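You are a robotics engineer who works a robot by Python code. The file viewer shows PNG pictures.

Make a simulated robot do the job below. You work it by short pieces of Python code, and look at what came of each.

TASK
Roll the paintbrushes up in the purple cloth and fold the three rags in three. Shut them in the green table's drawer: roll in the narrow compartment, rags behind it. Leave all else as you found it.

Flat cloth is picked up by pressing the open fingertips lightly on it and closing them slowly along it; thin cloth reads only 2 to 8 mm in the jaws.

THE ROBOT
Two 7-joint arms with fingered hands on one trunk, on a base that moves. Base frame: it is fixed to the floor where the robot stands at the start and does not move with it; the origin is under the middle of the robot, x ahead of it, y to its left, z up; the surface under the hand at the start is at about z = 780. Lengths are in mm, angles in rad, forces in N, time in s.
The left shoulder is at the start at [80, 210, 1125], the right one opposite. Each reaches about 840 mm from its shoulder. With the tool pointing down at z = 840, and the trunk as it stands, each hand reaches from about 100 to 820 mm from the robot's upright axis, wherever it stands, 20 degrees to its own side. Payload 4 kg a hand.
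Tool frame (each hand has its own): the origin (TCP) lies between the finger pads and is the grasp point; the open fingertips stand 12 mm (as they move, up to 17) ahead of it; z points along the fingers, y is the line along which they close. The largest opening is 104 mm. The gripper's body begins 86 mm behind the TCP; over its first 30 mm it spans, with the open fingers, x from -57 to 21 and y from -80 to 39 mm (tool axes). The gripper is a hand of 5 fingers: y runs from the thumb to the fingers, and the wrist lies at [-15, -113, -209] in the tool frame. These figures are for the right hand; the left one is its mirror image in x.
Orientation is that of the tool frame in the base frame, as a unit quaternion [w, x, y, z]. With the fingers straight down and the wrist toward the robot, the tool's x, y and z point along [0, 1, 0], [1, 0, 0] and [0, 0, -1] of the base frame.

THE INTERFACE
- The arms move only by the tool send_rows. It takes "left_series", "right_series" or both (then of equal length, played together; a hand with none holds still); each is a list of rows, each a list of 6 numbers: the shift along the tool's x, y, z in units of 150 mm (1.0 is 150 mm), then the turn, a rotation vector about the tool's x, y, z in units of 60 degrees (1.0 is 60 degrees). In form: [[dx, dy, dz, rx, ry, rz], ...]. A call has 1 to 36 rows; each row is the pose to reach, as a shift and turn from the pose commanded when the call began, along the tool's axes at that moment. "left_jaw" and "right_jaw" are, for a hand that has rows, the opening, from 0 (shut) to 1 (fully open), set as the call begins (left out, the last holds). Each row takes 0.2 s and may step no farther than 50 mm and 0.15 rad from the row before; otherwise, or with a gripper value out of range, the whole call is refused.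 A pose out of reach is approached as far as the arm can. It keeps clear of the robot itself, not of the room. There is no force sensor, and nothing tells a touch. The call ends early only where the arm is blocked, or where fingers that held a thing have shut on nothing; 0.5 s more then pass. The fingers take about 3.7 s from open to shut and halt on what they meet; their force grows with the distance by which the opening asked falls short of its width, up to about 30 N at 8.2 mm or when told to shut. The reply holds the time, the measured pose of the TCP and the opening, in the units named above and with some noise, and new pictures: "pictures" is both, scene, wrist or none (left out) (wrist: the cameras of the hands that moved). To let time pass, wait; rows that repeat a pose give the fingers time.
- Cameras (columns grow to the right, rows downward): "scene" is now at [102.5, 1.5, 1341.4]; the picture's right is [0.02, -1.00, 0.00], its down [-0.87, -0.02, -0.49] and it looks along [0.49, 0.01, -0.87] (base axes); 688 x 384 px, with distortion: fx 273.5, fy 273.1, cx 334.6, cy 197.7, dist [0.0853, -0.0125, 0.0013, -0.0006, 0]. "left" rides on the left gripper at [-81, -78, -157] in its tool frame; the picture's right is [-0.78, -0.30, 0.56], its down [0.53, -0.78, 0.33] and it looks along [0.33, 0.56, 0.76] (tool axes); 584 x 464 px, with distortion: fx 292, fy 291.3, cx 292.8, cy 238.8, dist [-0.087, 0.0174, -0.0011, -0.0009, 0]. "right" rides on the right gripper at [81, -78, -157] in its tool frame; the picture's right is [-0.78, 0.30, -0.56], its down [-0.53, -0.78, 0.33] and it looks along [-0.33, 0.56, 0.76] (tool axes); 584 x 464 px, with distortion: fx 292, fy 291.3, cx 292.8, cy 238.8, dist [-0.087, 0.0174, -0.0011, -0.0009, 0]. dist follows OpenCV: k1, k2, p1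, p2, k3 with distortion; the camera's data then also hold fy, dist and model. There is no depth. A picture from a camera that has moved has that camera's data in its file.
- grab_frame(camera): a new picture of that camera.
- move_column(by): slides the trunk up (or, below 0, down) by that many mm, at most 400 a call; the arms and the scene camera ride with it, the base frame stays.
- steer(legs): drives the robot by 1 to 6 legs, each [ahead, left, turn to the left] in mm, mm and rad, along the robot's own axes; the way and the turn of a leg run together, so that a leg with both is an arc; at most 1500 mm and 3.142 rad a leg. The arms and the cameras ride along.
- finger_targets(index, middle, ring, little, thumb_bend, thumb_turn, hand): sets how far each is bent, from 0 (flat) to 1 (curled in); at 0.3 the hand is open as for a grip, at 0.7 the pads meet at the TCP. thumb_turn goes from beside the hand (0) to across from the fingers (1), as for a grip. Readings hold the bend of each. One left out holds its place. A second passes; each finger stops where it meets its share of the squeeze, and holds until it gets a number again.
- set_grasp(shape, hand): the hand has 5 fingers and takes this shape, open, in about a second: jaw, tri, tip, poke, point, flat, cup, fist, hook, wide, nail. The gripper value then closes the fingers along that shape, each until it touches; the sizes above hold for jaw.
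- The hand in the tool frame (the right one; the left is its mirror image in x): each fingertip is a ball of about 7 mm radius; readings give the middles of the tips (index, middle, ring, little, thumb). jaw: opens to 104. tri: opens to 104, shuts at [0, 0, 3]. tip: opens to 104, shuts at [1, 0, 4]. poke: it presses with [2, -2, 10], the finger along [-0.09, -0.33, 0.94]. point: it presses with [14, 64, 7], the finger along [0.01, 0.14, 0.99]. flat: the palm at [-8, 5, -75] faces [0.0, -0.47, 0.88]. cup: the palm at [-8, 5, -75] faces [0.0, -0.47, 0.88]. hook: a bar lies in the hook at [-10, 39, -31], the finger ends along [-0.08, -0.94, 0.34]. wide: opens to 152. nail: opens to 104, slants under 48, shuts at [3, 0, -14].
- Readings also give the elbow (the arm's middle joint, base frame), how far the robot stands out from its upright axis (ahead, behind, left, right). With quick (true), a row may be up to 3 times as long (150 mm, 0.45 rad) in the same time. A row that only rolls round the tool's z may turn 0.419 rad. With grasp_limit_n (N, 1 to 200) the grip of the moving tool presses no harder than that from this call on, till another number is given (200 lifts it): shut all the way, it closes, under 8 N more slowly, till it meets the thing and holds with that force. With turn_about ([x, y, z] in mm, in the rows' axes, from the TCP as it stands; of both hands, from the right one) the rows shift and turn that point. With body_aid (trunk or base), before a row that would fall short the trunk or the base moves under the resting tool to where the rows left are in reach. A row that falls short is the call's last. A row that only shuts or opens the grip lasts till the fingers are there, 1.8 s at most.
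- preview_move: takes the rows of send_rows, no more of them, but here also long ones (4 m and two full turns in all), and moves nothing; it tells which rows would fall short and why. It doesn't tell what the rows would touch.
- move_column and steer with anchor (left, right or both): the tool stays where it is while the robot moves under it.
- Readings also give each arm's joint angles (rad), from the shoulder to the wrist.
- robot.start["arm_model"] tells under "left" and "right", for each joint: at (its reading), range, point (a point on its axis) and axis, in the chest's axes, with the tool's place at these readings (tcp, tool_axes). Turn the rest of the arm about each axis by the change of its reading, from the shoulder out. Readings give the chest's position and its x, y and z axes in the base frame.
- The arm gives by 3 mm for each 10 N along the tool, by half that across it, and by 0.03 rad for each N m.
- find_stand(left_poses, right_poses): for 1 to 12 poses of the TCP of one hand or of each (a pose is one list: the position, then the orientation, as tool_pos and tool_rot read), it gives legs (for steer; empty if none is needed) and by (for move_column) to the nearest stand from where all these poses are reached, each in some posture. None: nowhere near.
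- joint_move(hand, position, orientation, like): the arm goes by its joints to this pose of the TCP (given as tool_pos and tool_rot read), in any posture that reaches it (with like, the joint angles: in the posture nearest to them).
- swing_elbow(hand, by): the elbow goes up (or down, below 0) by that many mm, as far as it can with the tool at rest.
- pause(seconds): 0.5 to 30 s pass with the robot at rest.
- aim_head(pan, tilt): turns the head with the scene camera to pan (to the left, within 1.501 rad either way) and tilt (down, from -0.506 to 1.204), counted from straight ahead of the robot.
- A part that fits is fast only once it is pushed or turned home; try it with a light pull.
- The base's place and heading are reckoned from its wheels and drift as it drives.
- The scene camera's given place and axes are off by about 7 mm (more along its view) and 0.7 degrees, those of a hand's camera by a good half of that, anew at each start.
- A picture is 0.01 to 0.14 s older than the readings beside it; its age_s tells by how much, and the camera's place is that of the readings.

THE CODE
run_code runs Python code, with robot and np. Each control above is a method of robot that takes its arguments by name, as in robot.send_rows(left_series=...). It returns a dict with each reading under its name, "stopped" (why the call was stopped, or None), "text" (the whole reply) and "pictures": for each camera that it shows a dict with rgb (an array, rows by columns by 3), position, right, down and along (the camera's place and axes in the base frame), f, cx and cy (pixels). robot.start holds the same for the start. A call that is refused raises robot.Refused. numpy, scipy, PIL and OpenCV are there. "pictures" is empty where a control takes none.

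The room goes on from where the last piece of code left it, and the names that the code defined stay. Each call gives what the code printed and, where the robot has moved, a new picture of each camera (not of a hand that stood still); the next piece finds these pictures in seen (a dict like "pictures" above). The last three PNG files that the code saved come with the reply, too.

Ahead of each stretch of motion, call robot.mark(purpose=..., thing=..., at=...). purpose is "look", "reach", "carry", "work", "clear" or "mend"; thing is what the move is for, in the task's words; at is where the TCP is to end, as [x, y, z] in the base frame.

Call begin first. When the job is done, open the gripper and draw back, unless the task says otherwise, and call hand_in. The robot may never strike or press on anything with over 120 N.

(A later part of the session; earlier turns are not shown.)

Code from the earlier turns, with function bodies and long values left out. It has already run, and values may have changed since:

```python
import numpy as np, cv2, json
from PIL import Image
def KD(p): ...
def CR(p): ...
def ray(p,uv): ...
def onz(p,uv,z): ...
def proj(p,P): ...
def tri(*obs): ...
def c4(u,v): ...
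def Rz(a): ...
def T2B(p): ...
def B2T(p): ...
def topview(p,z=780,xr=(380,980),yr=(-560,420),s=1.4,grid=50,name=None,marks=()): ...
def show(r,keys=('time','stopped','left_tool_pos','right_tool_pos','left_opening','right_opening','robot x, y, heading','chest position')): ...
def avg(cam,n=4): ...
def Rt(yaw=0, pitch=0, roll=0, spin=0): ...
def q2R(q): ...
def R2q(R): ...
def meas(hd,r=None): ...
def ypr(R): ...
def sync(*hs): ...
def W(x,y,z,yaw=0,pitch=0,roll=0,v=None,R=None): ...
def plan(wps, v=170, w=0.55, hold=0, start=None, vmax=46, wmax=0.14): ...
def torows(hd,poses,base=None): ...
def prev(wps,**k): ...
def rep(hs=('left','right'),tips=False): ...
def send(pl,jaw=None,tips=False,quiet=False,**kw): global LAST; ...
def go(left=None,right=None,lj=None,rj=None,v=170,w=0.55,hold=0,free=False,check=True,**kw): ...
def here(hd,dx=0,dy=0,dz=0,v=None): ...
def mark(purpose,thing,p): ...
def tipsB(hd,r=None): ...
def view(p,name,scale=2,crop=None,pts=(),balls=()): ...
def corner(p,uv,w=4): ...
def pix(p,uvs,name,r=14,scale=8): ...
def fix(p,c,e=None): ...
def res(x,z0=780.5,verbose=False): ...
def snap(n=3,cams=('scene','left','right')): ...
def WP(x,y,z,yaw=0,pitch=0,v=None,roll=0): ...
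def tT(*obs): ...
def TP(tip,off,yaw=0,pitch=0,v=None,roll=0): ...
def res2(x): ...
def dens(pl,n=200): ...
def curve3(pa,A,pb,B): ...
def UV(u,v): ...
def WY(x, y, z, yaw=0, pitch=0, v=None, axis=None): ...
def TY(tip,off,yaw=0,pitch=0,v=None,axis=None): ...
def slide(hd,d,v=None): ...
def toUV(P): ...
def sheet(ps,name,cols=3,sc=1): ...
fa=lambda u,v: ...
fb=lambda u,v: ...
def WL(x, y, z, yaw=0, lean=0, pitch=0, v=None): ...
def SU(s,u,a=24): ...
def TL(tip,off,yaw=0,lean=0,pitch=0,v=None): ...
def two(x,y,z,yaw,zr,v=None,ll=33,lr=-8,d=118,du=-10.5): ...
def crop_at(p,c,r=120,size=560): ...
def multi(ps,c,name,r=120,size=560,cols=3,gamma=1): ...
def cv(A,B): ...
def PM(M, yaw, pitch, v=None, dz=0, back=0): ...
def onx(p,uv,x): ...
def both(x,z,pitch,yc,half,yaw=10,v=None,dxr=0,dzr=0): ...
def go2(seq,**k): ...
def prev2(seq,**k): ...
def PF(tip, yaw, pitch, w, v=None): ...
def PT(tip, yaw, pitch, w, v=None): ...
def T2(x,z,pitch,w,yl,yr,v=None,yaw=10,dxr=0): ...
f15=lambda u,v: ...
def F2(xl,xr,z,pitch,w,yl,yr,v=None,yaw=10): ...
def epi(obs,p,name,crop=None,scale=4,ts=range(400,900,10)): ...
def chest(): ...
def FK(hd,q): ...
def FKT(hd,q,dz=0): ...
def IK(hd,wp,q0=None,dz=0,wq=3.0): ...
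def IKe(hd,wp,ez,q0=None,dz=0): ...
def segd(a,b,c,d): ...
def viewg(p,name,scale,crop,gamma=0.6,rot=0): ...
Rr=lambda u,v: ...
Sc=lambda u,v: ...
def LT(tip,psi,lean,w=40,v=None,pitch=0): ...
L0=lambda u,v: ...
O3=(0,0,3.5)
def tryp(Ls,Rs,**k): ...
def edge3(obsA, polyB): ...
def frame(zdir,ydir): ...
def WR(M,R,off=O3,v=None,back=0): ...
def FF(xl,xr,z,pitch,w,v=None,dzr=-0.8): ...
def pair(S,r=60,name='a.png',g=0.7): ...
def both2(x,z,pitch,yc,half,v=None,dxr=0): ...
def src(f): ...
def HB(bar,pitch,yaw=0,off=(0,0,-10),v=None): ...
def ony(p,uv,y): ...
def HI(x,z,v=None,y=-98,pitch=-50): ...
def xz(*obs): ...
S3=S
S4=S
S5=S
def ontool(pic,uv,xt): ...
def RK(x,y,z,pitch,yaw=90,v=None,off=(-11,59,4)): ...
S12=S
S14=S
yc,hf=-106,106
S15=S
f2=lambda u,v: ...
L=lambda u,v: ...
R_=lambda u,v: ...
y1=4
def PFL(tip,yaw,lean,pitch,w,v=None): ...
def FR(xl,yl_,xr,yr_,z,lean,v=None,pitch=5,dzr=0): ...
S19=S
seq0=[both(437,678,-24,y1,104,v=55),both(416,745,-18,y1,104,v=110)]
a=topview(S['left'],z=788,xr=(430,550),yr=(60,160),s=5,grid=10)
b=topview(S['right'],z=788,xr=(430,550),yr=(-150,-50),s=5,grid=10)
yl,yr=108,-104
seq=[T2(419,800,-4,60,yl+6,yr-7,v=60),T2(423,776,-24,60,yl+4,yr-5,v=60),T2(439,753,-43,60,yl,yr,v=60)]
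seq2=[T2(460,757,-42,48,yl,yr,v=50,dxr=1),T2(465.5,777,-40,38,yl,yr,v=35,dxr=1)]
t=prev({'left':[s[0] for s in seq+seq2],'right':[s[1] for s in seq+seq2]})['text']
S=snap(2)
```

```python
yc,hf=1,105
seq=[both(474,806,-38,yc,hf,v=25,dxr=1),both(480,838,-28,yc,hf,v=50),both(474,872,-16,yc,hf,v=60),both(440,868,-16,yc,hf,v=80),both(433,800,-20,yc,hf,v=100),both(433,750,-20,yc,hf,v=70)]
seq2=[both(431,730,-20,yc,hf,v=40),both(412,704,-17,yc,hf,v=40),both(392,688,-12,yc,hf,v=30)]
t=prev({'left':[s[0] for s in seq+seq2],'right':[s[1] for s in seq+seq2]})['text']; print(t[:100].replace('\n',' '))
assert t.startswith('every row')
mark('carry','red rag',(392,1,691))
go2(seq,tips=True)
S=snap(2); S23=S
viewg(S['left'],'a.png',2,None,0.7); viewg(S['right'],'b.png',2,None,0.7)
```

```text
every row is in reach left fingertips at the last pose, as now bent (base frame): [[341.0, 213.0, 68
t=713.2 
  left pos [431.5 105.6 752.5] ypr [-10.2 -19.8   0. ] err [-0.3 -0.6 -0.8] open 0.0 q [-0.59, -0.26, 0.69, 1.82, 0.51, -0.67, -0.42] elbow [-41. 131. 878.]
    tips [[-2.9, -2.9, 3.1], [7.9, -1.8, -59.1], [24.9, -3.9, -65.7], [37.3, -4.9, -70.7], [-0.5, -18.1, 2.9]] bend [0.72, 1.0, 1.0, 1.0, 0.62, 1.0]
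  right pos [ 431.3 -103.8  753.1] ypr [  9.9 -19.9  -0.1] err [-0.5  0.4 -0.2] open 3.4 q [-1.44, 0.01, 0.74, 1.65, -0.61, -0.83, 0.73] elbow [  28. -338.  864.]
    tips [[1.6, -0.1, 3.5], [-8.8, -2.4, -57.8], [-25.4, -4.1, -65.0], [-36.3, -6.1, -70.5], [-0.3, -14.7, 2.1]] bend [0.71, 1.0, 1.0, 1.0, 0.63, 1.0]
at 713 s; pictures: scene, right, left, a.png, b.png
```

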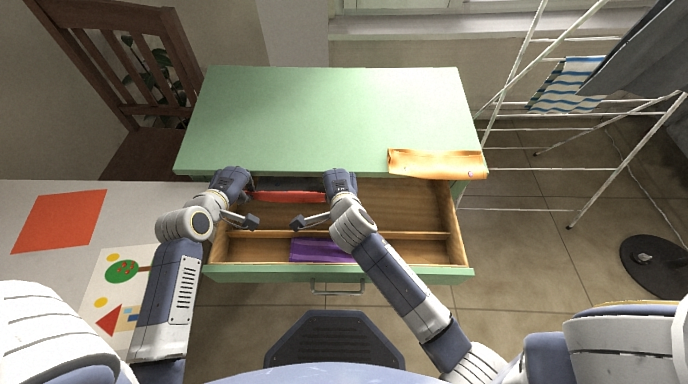

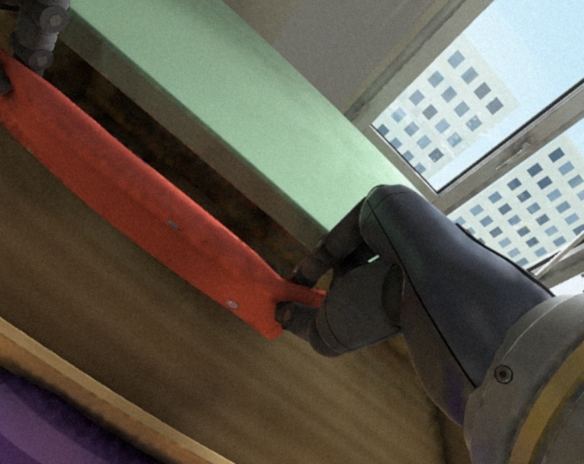

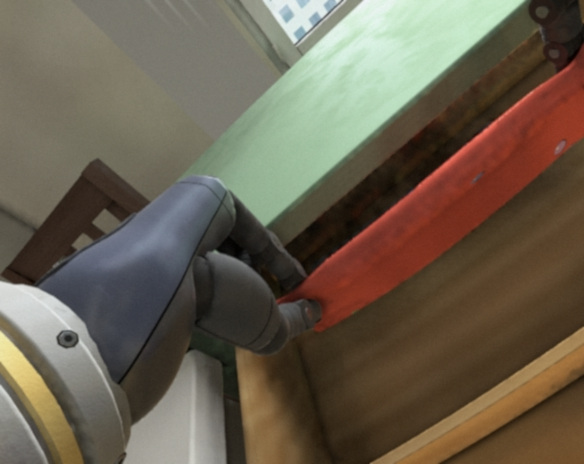

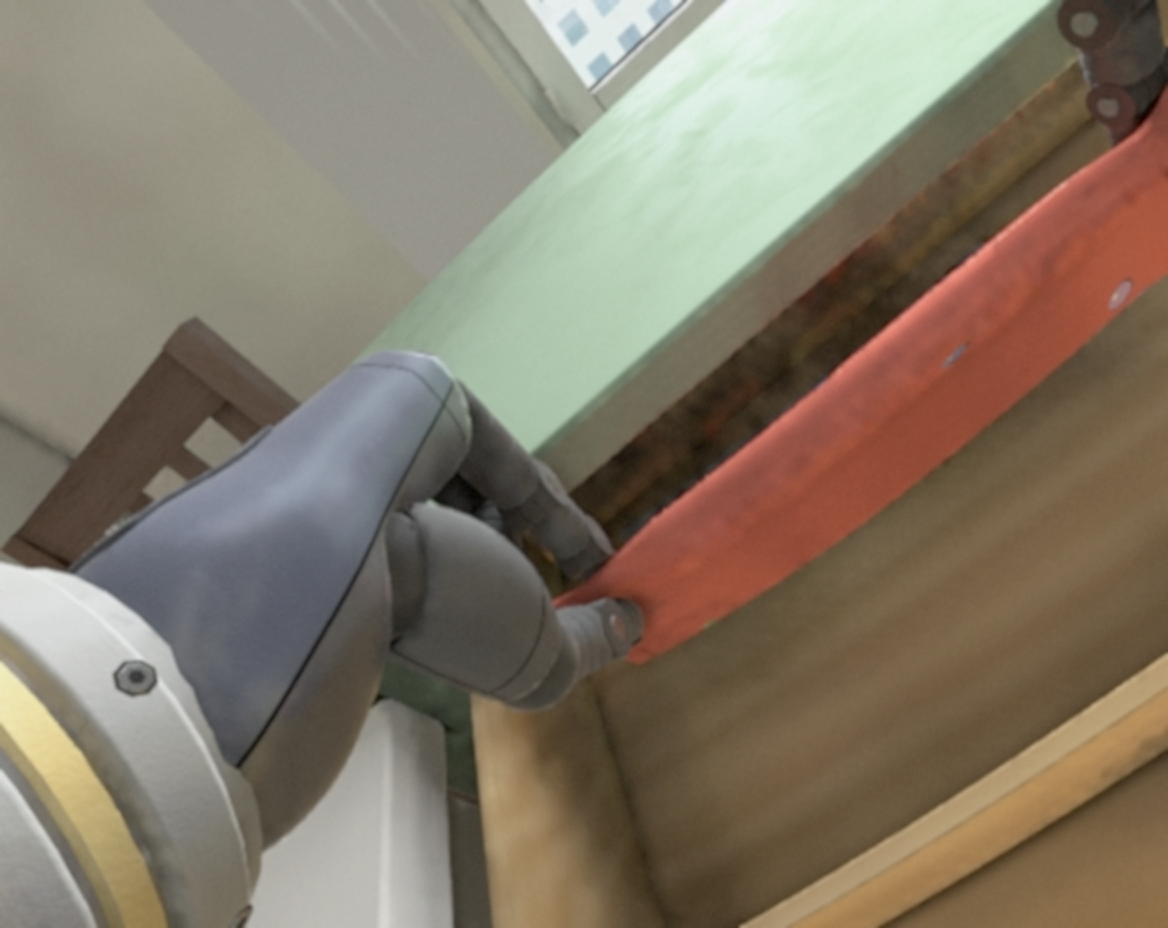

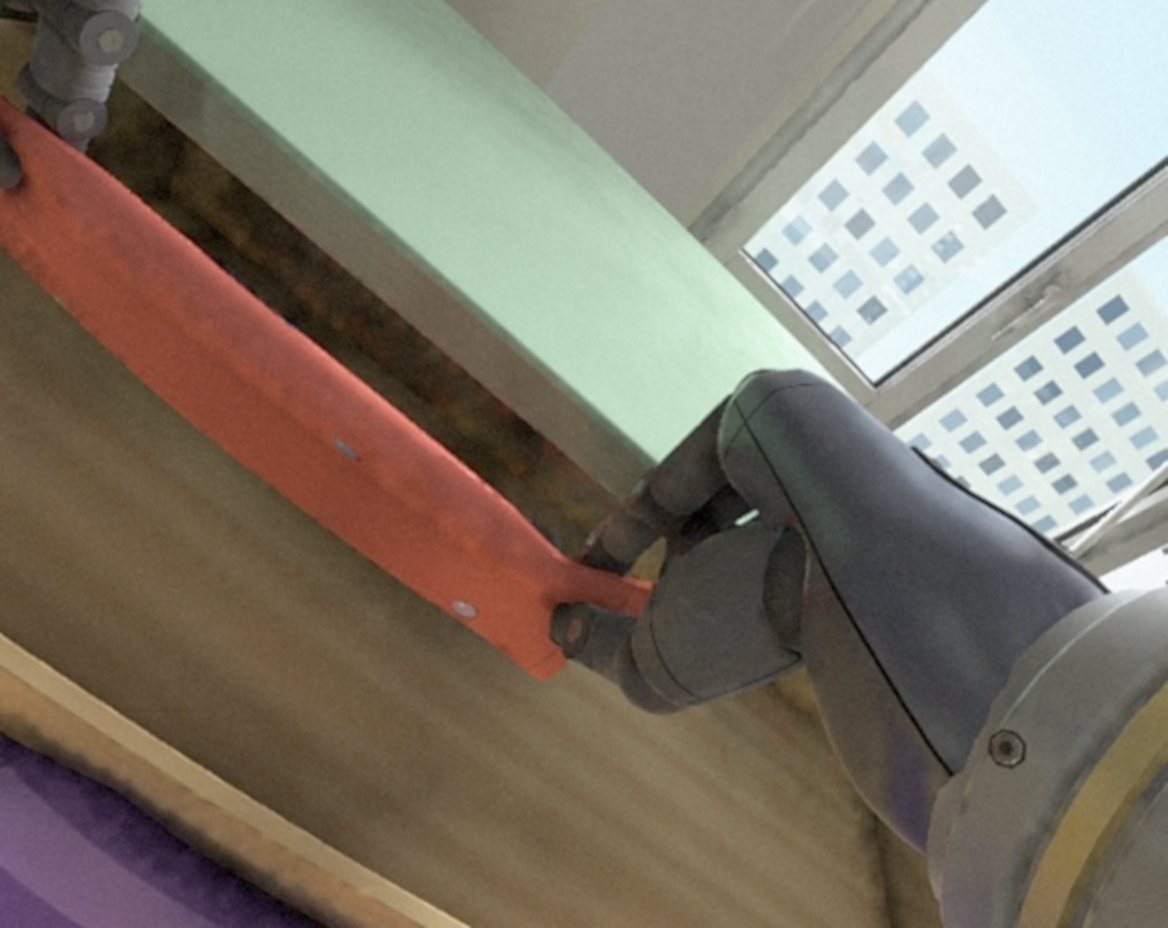

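```python
print('pink',tT(L(1120,293),R_(463,608)),'blue',tT(L(957,355),R_(346,448)),'spot',tT(L(707,626),R_(58,301)))
print([B2T(onz(*R_(*uv),684)).round() for uv in [(540,678),(300,515),(150,395)]],[B2T(onz(*L(*uv),684)).round() for uv in [(638,665),(850,530),(1050,380)]])
```

```text
pink (array([424.8, -79.1, 710.8]), [0.5, 0.5]) blue (array([415. , -16.3, 746.9]), [1.0, 1.0]) spot (array([432.6,  96.4, 697.1]), [0.7, 0.7])
[array([ 442., -130.,  684.]), array([436., -12., 684.]), array([437.,  58., 684.])] [array([447., 134., 684.]), array([438.,  32., 684.]), array([435., -57., 684.])]
at 713 s; pictures: none, as the robot has not moved
```

```python
seq2=[both(441,731,-21,yc,hf,v=40),both(424,714,-21,yc,hf,v=40),both(404,699,-17,yc,hf,v=40),both(391,687,-12,yc,hf,v=30)]
go2(seq2,tips=True)
S=snap(3); S24=S
viewg(S['left'],'a.png',2,None,0.6); viewg(S['right'],'b.png',2,None,0.6); viewg(S['scene'],'c.png',6,(205,150,385,260),0.6)
```

```text
t=716.3 
  left pos [390.  105.7 689.7] ypr [-10.  -12.2   0.1] err [-0.2 -0.4 -0.7] open 0.0 q [-0.55, -0.34, 0.58, 1.74, 0.45, -0.62, -0.36] elbow [-62. 140. 887.]
    tips [[-2.9, -2.9, 3.1], [7.9, -1.8, -59.1], [24.9, -3.9, -65.7], [37.3, -4.9, -70.7], [-0.5, -18.1, 2.9]] bend [0.72, 1.0, 1.0, 1.0, 0.62, 1.0]
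  right pos [ 390.  -103.5  689.9] ypr [  9.7 -11.9   0.2] err [-0.3  0.6 -0.5] open 3.4 q [-1.46, -0.05, 0.67, 1.56, -0.58, -0.87, 0.86] elbow [  27. -359.  866.]
    tips [[1.6, -0.1, 3.5], [-8.8, -2.4, -57.8], [-25.4, -4.1, -65.0], [-36.3, -6.1, -70.5], [-0.3, -14.7, 2.1]] bend [0.71, 1.0, 1.0, 1.0, 0.63, 1.0]
at 716 s; pictures: scene, right, left, a.png, b.png, c.png
```

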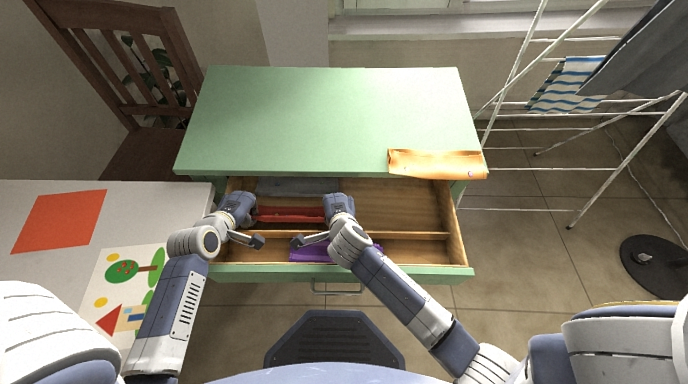

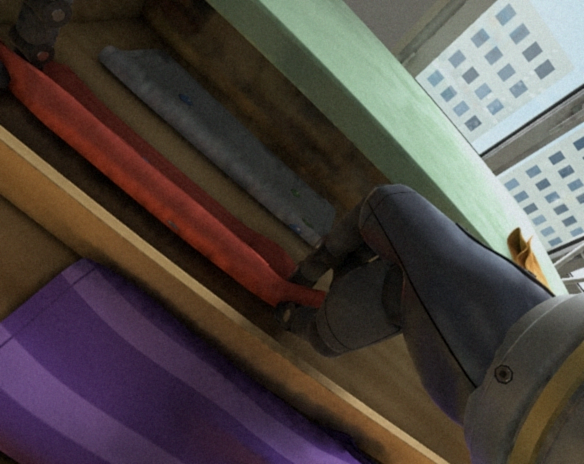

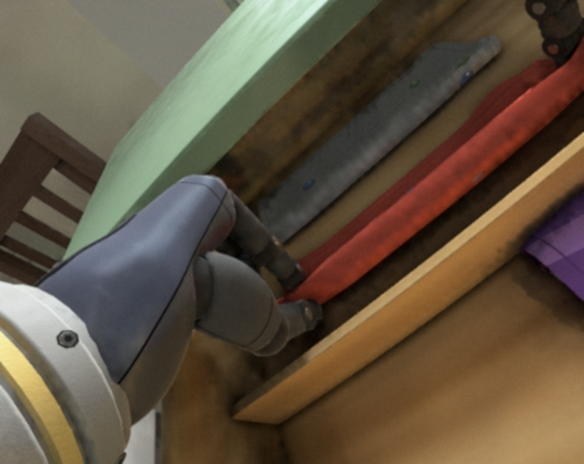

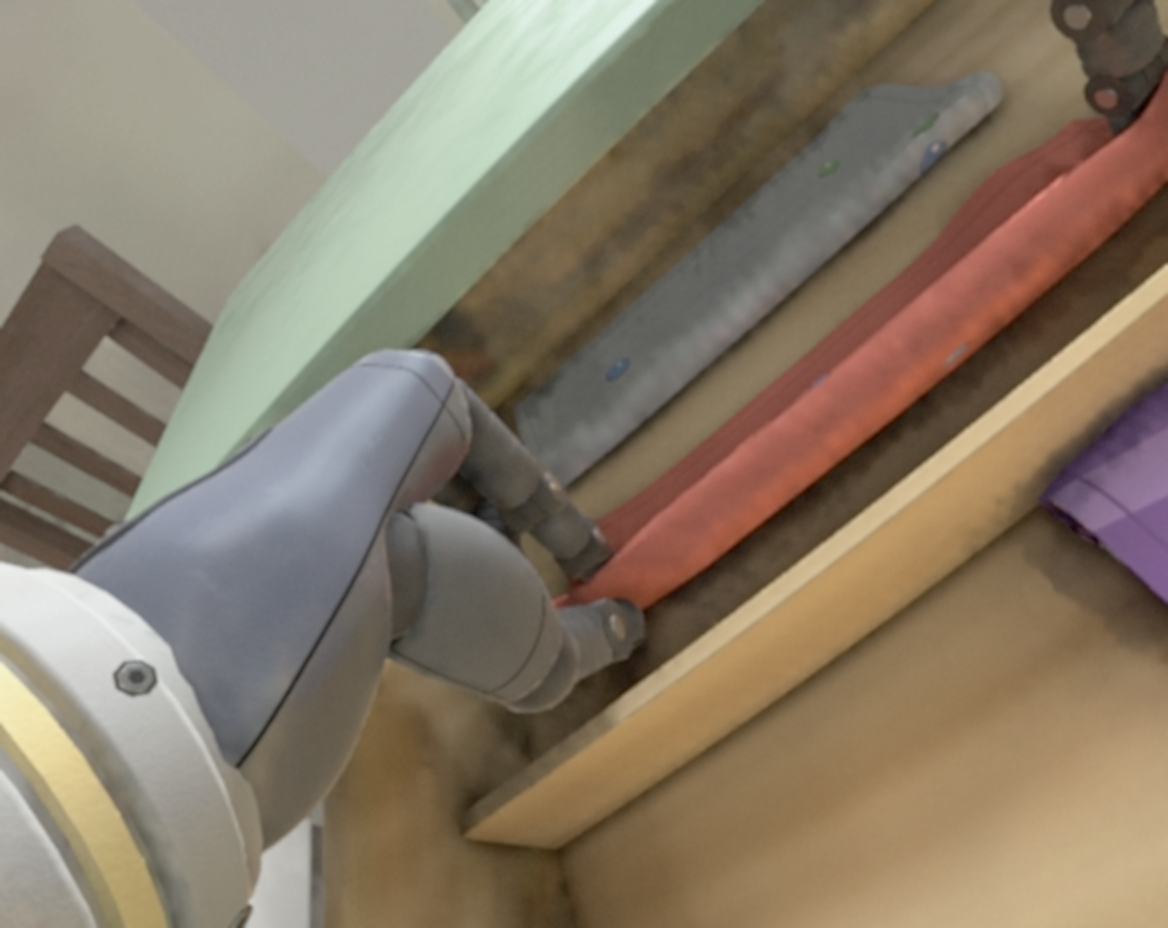

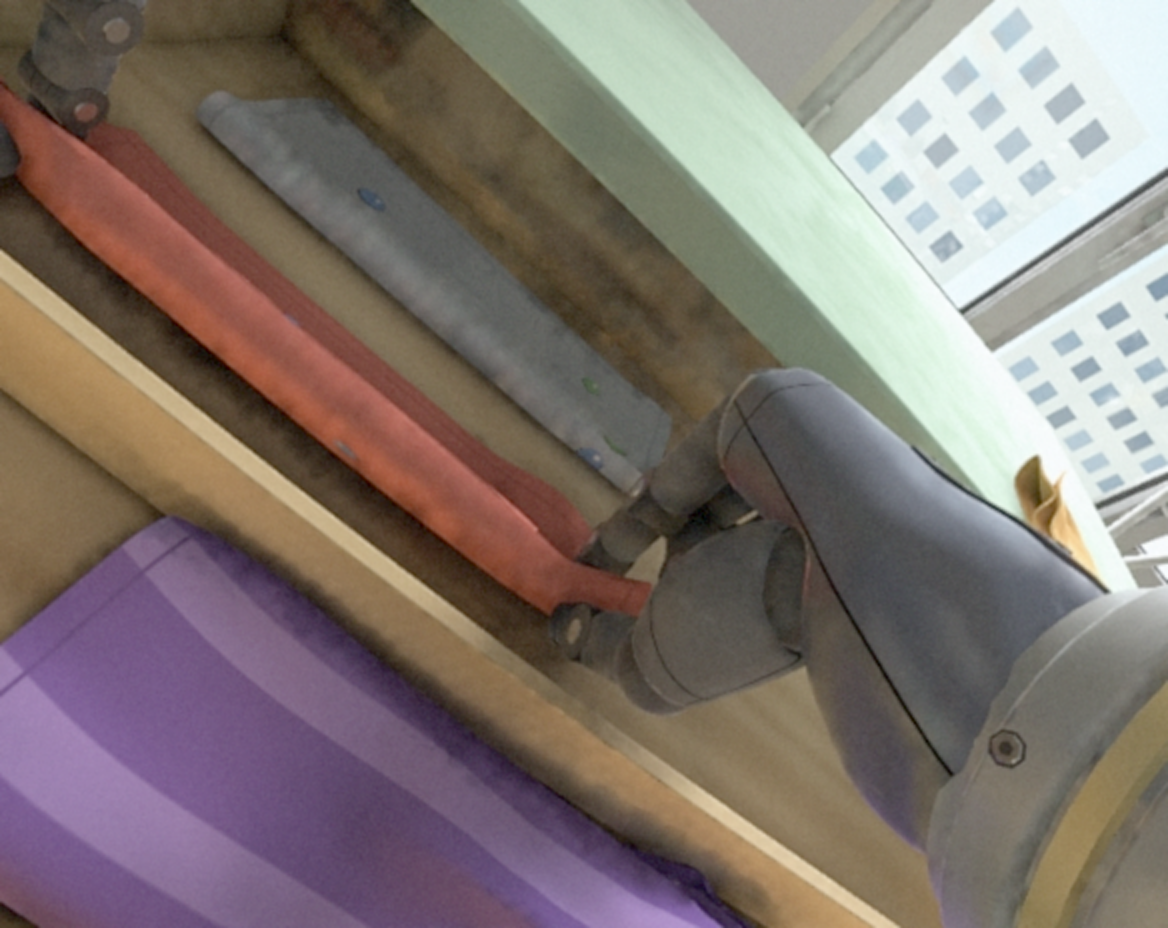

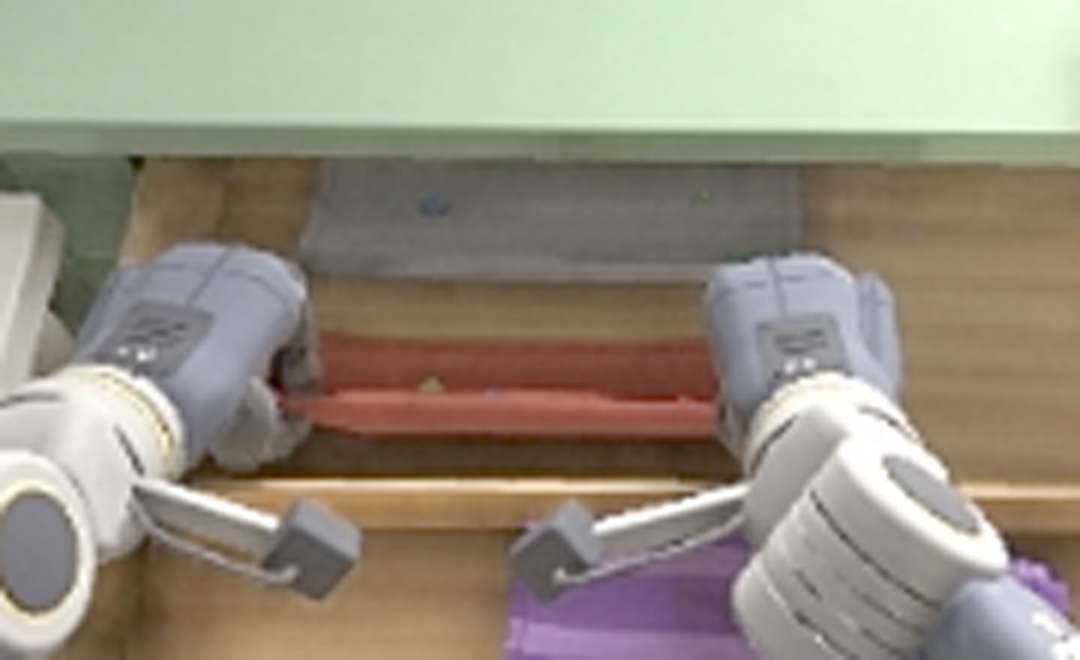

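```python
S=snap(3)
rep(tips=True)
g=viewg(S['scene'],'c.png',6,(205,150,385,260),0.6)
print('red far edge',[B2T(onz(S['scene'],g(*uv),670)).round(1) for uv in [(340,335),(520,341),(690,340)]])
print('red near fold',[B2T(onz(S['scene'],g(*uv),685)).round(1) for uv in [(380,432),(520,437),(690,437)]])
print('gray near',[B2T(onz(S['scene'],g(*uv),668)).round(1) for uv in [(340,276),(520,280),(690,282)]])
f=multi([S12['right'],S5['left'],S24['right']],(510,-257,790),'b.png',r=55,size=620,gamma=0.8)
```

```text
t=716.3 
  left pos [390.  105.7 689.7] ypr [-10.  -12.2   0.1] err [-0.2 -0.4 -0.7] open 0.0 q [-0.55, -0.34, 0.58, 1.74, 0.45, -0.62, -0.36] elbow [-62. 140. 887.]
    tips [[-2.9, -2.9, 3.1], [7.9, -1.8, -59.1], [24.9, -3.9, -65.7], [37.3, -4.9, -70.7], [-0.5, -18.1, 2.9]] bend [0.72, 1.0, 1.0, 1.0, 0.62, 1.0]
  right pos [ 390.  -103.5  689.9] ypr [  9.7 -11.9   0.2] err [-0.3  0.6 -0.5] open 3.4 q [-1.46, -0.05, 0.67, 1.56, -0.58, -0.87, 0.86] elbow [  27. -359.  866.]
    tips [[1.6, -0.1, 3.5], [-8.8, -2.4, -57.8], [-25.4, -4.1, -65.0], [-36.3, -6.1, -70.5], [-0.3, -14.7, 2.1]] bend [0.71, 1.0, 1.0, 1.0, 0.63, 1.0]
red far edge [array([430. ,  99.2, 670. ]), array([428.1,  12.3, 670. ]), array([429.9, -69.9, 670. ])]
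red near fold [array([372.4,  68.9, 685. ]), array([370.8,   4.8, 685. ]), array([372. , -73.2, 685. ])]
gray near [array([463.9, 104.6, 668. ]), array([463.1,  16. , 668. ]), array([463.4, -68.3, 668. ])]
at 716 s; pictures: c.png, b.png
```

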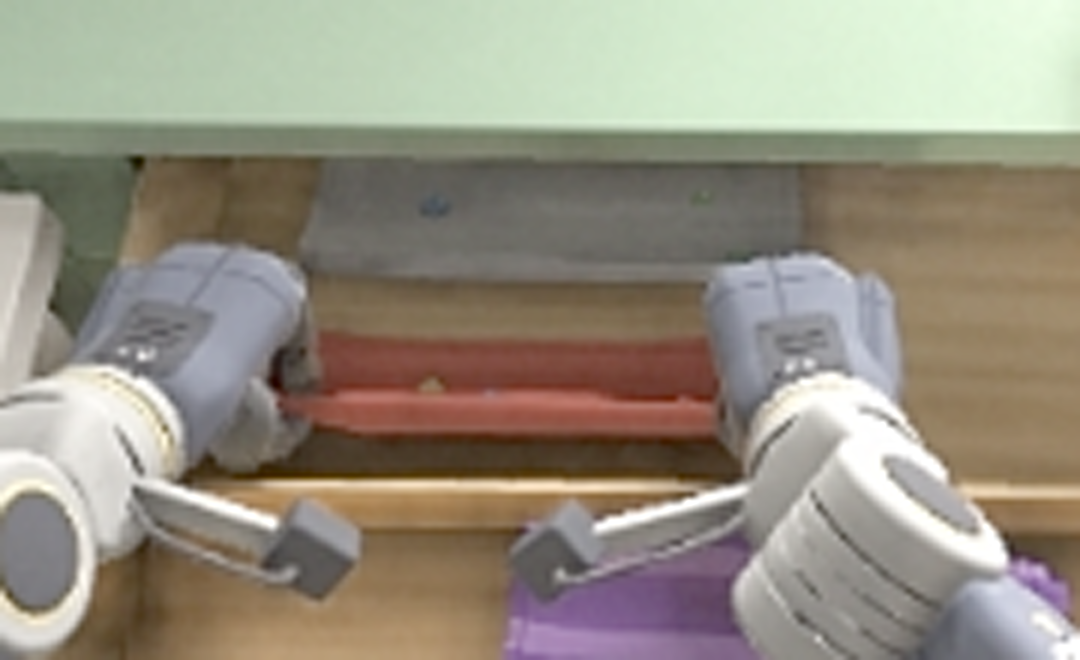

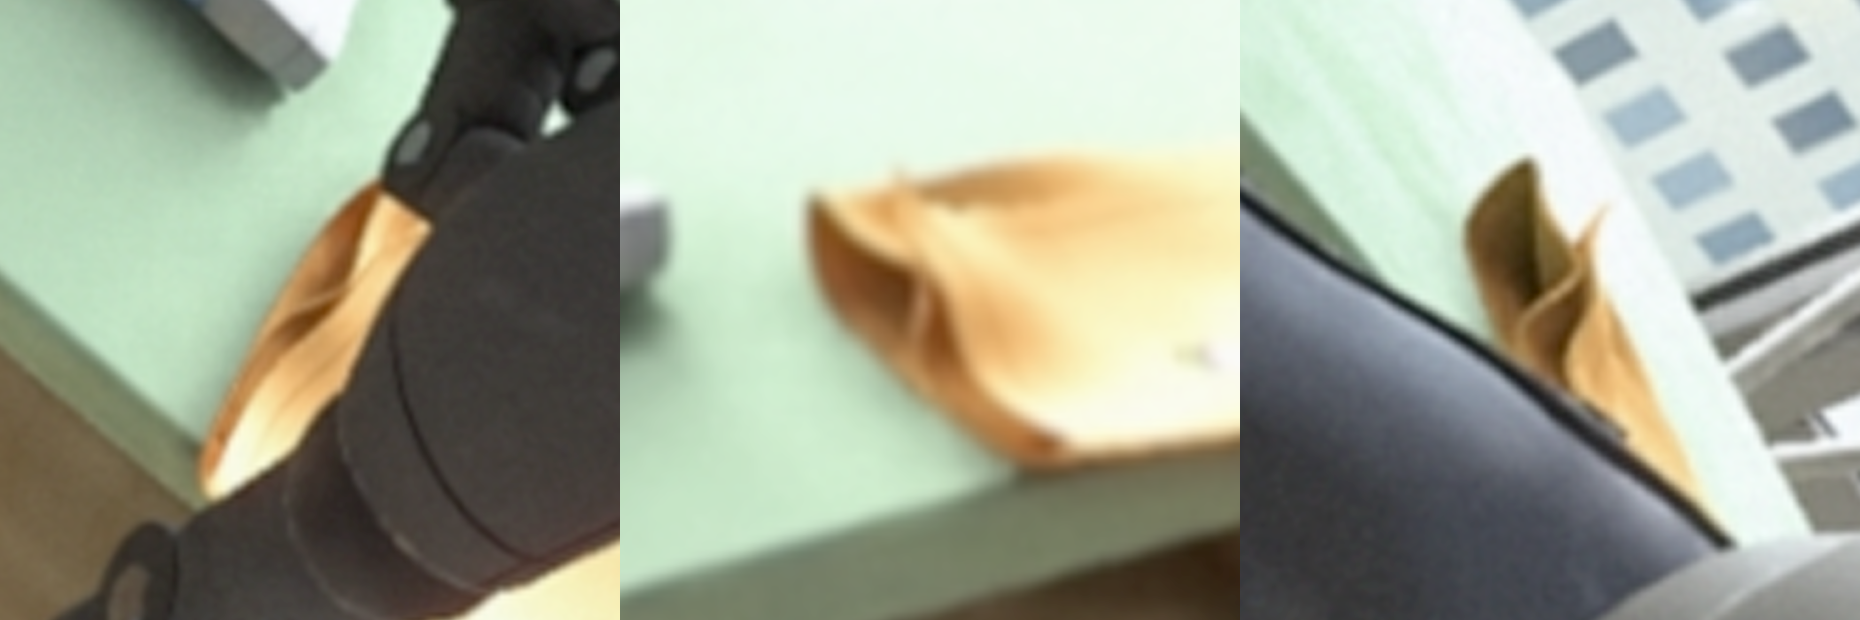

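```python
def BL(x,z,pitch,yl_,yr_,ll=0,lr=0,v=None,yaw=10): return TL((x,yl_,z),O3,-yaw,ll,pitch,v),TL((x,yr_,z),O3,yaw,lr,pitch,v)
seq=[BL(409,685,-20,106,-104,v=25)]
seq2=[BL(409,685,-20,108,-106,v=5),BL(408,686,-19,120,-118,-5,0,v=25),BL(405,692,-17,131,-132,-9,0,v=30),BL(402,760,-12,125,-140,-6,0,v=80)]
t=prev({'left':[s[0] for s in seq+seq2],'right':[s[1] for s in seq+seq2]})['text']; print(t[:100].replace('\n',' '))
assert t.startswith('every row')
go2(seq,quiet=True)
mark('clear','red rag',(402,-8,763))
go2(seq2,lj=28,rj=28,tips=True)
S=snap(5); S25=S
viewg(S['left'],'a.png',2,None,0.55); viewg(S['right'],'b.png',2,None,0.55); viewg(S['scene'],'c.png',6,(205,150,385,260),0.6)
```

```text
every row is in reach left fingertips at the last pose, as now bent (base frame): [[345.0, 233.0, 75
t=720.9 
  left pos [401.  124.7 763. ] ypr [-10.2 -11.9   6.3] err [-0.2 -0.1 -0.4] open 28.5 q [-0.43, -0.26, 0.56, 1.95, 0.29, -0.87, -0.34] elbow [-46. 119. 879.]
    tips [[0.1, 21.0, 4.1], [8.0, -3.6, -48.1], [25.0, -6.9, -54.5], [36.0, -8.4, -61.3], [-0.3, -22.0, 3.1]] bend [0.58, 0.93, 0.95, 0.96, 0.59, 1.0]
  right pos [ 400.5 -139.9  763.3] ypr [ 10.2 -11.9  -0. ] err [-0.8  0.2 -0.1] open 29.3 q [-1.49, -0.08, 0.83, 1.82, -0.38, -1.03, 0.59] elbow [  26. -367.  867.]
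    tips [[0.1, 22.4, 4.7], [-8.3, -4.4, -46.1], [-25.7, -7.0, -54.5], [-37.1, -8.4, -62.0], [0.4, -21.7, 2.5]] bend [0.58, 0.93, 0.95, 0.96, 0.59, 1.0]
at 721 s; pictures: scene, right, left, a.png, b.png, c.png
```

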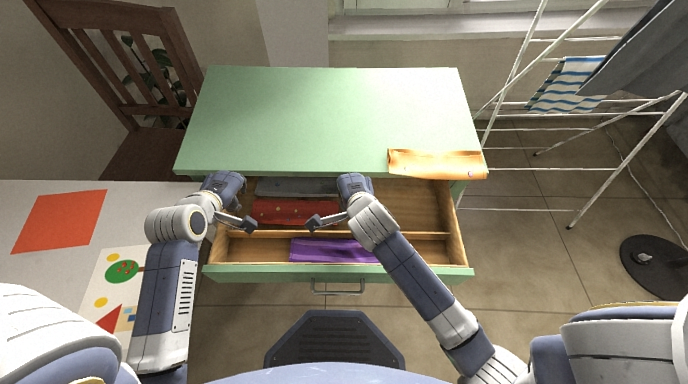

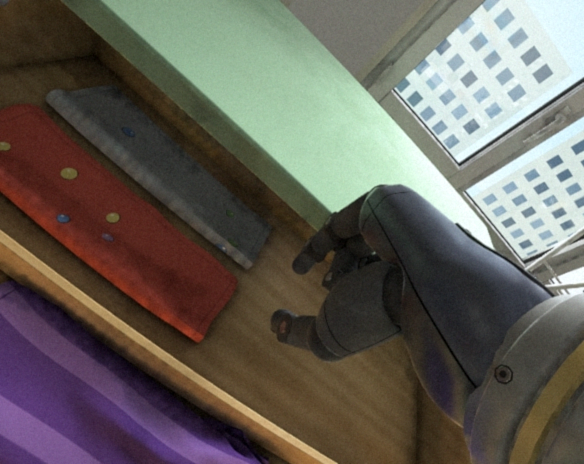

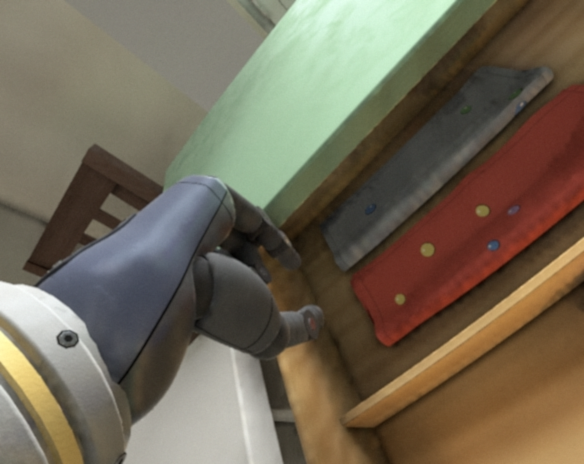

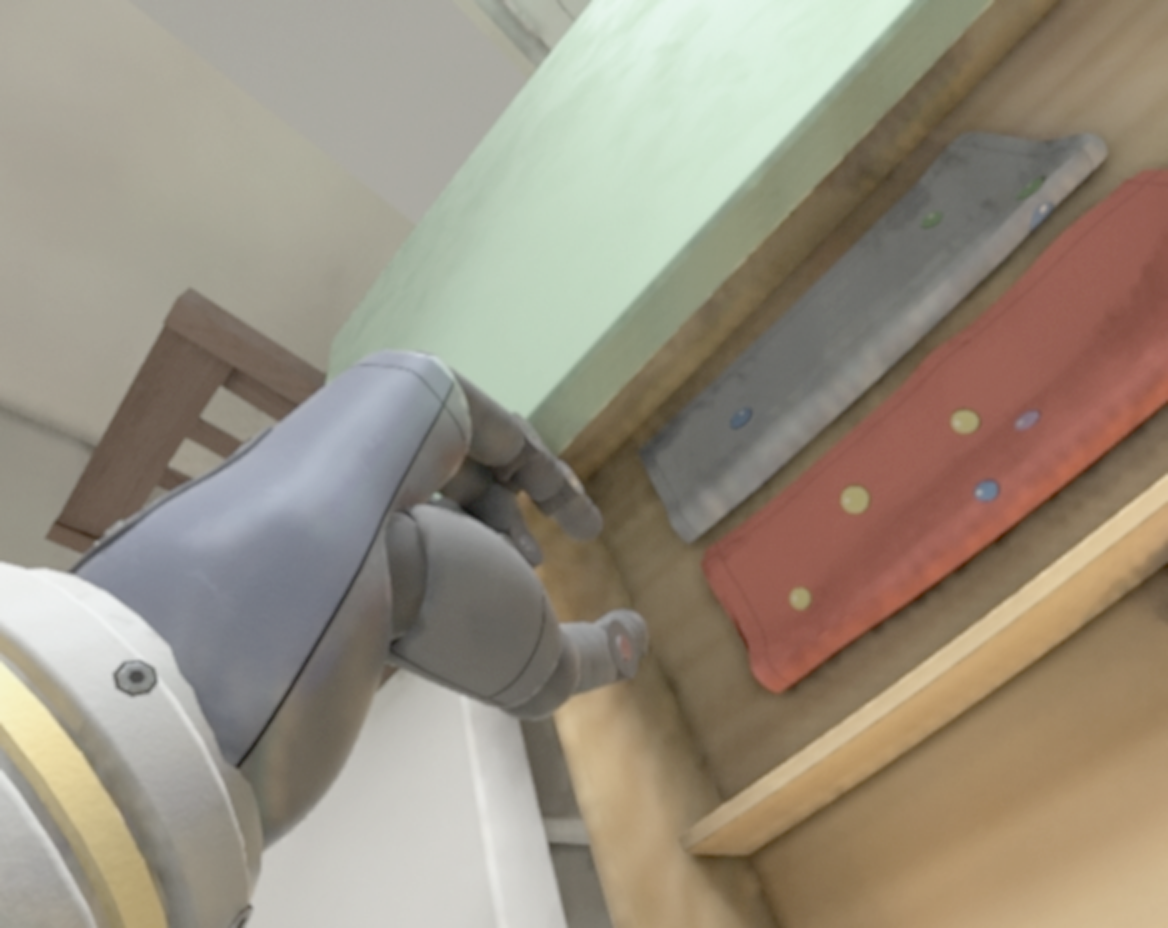

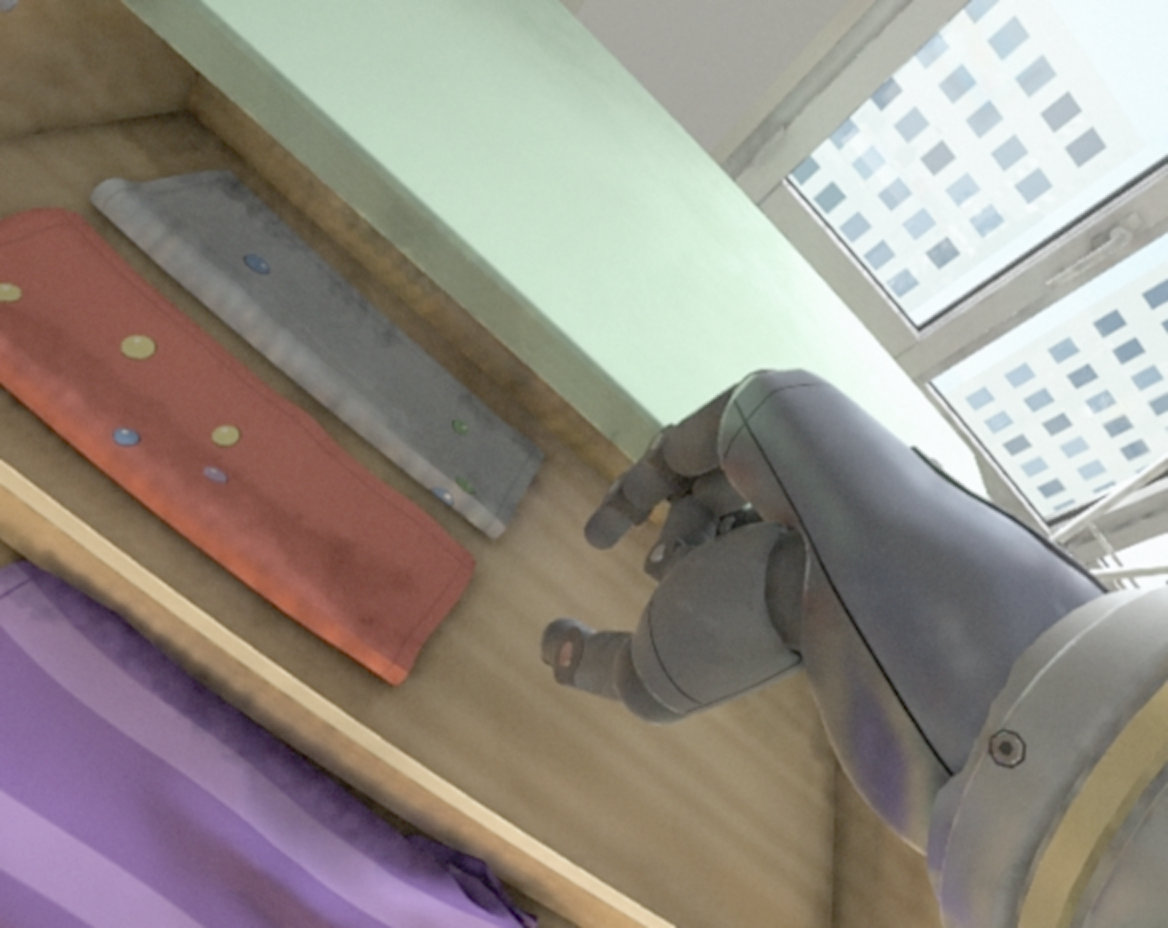

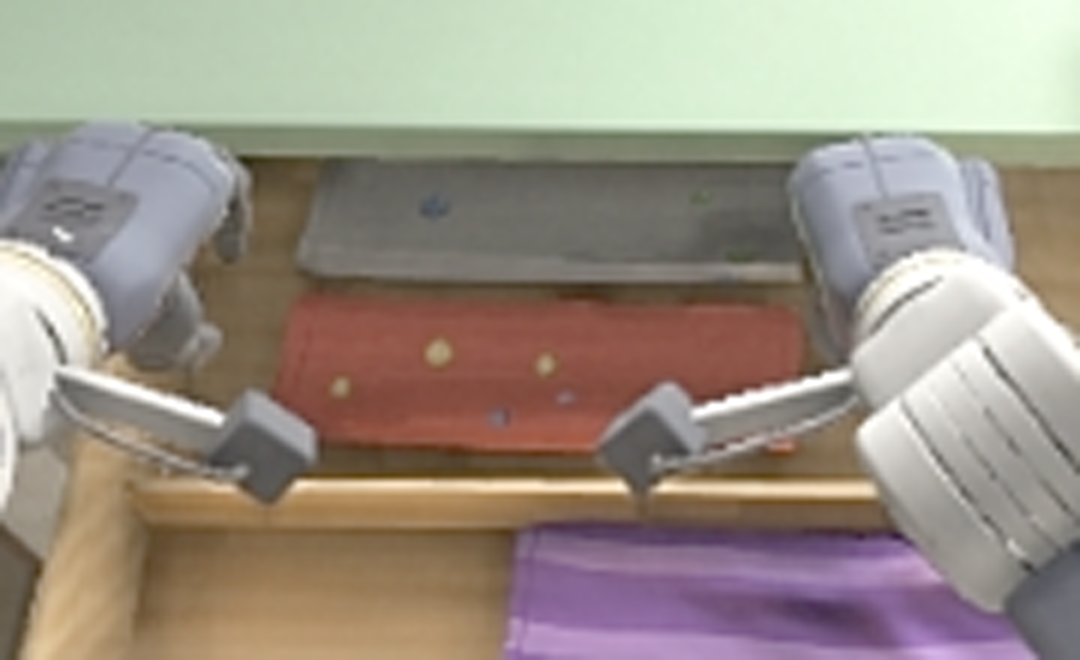

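```python
ps=[S3['left'],S4['left'],S5['left'],S12['right'],S15['right'],S24['right']]
f=multi(ps,(510,-262,792),'a.png',r=55,size=600,gamma=1.0)
ps2=[S3['right'],S5['right'],S12['right'],S15['right'],S25['scene'],S5['left']]
f_b=multi(ps2,(505,-480,788),'b.png',r=60,size=600,gamma=1.0)
topview(S25['scene'],z=788,xr=(430,590),yr=(-530,-230),s=5,grid=20,name='c.png')
```

```text
at 721 s; pictures: a.png, b.png, c.png
```

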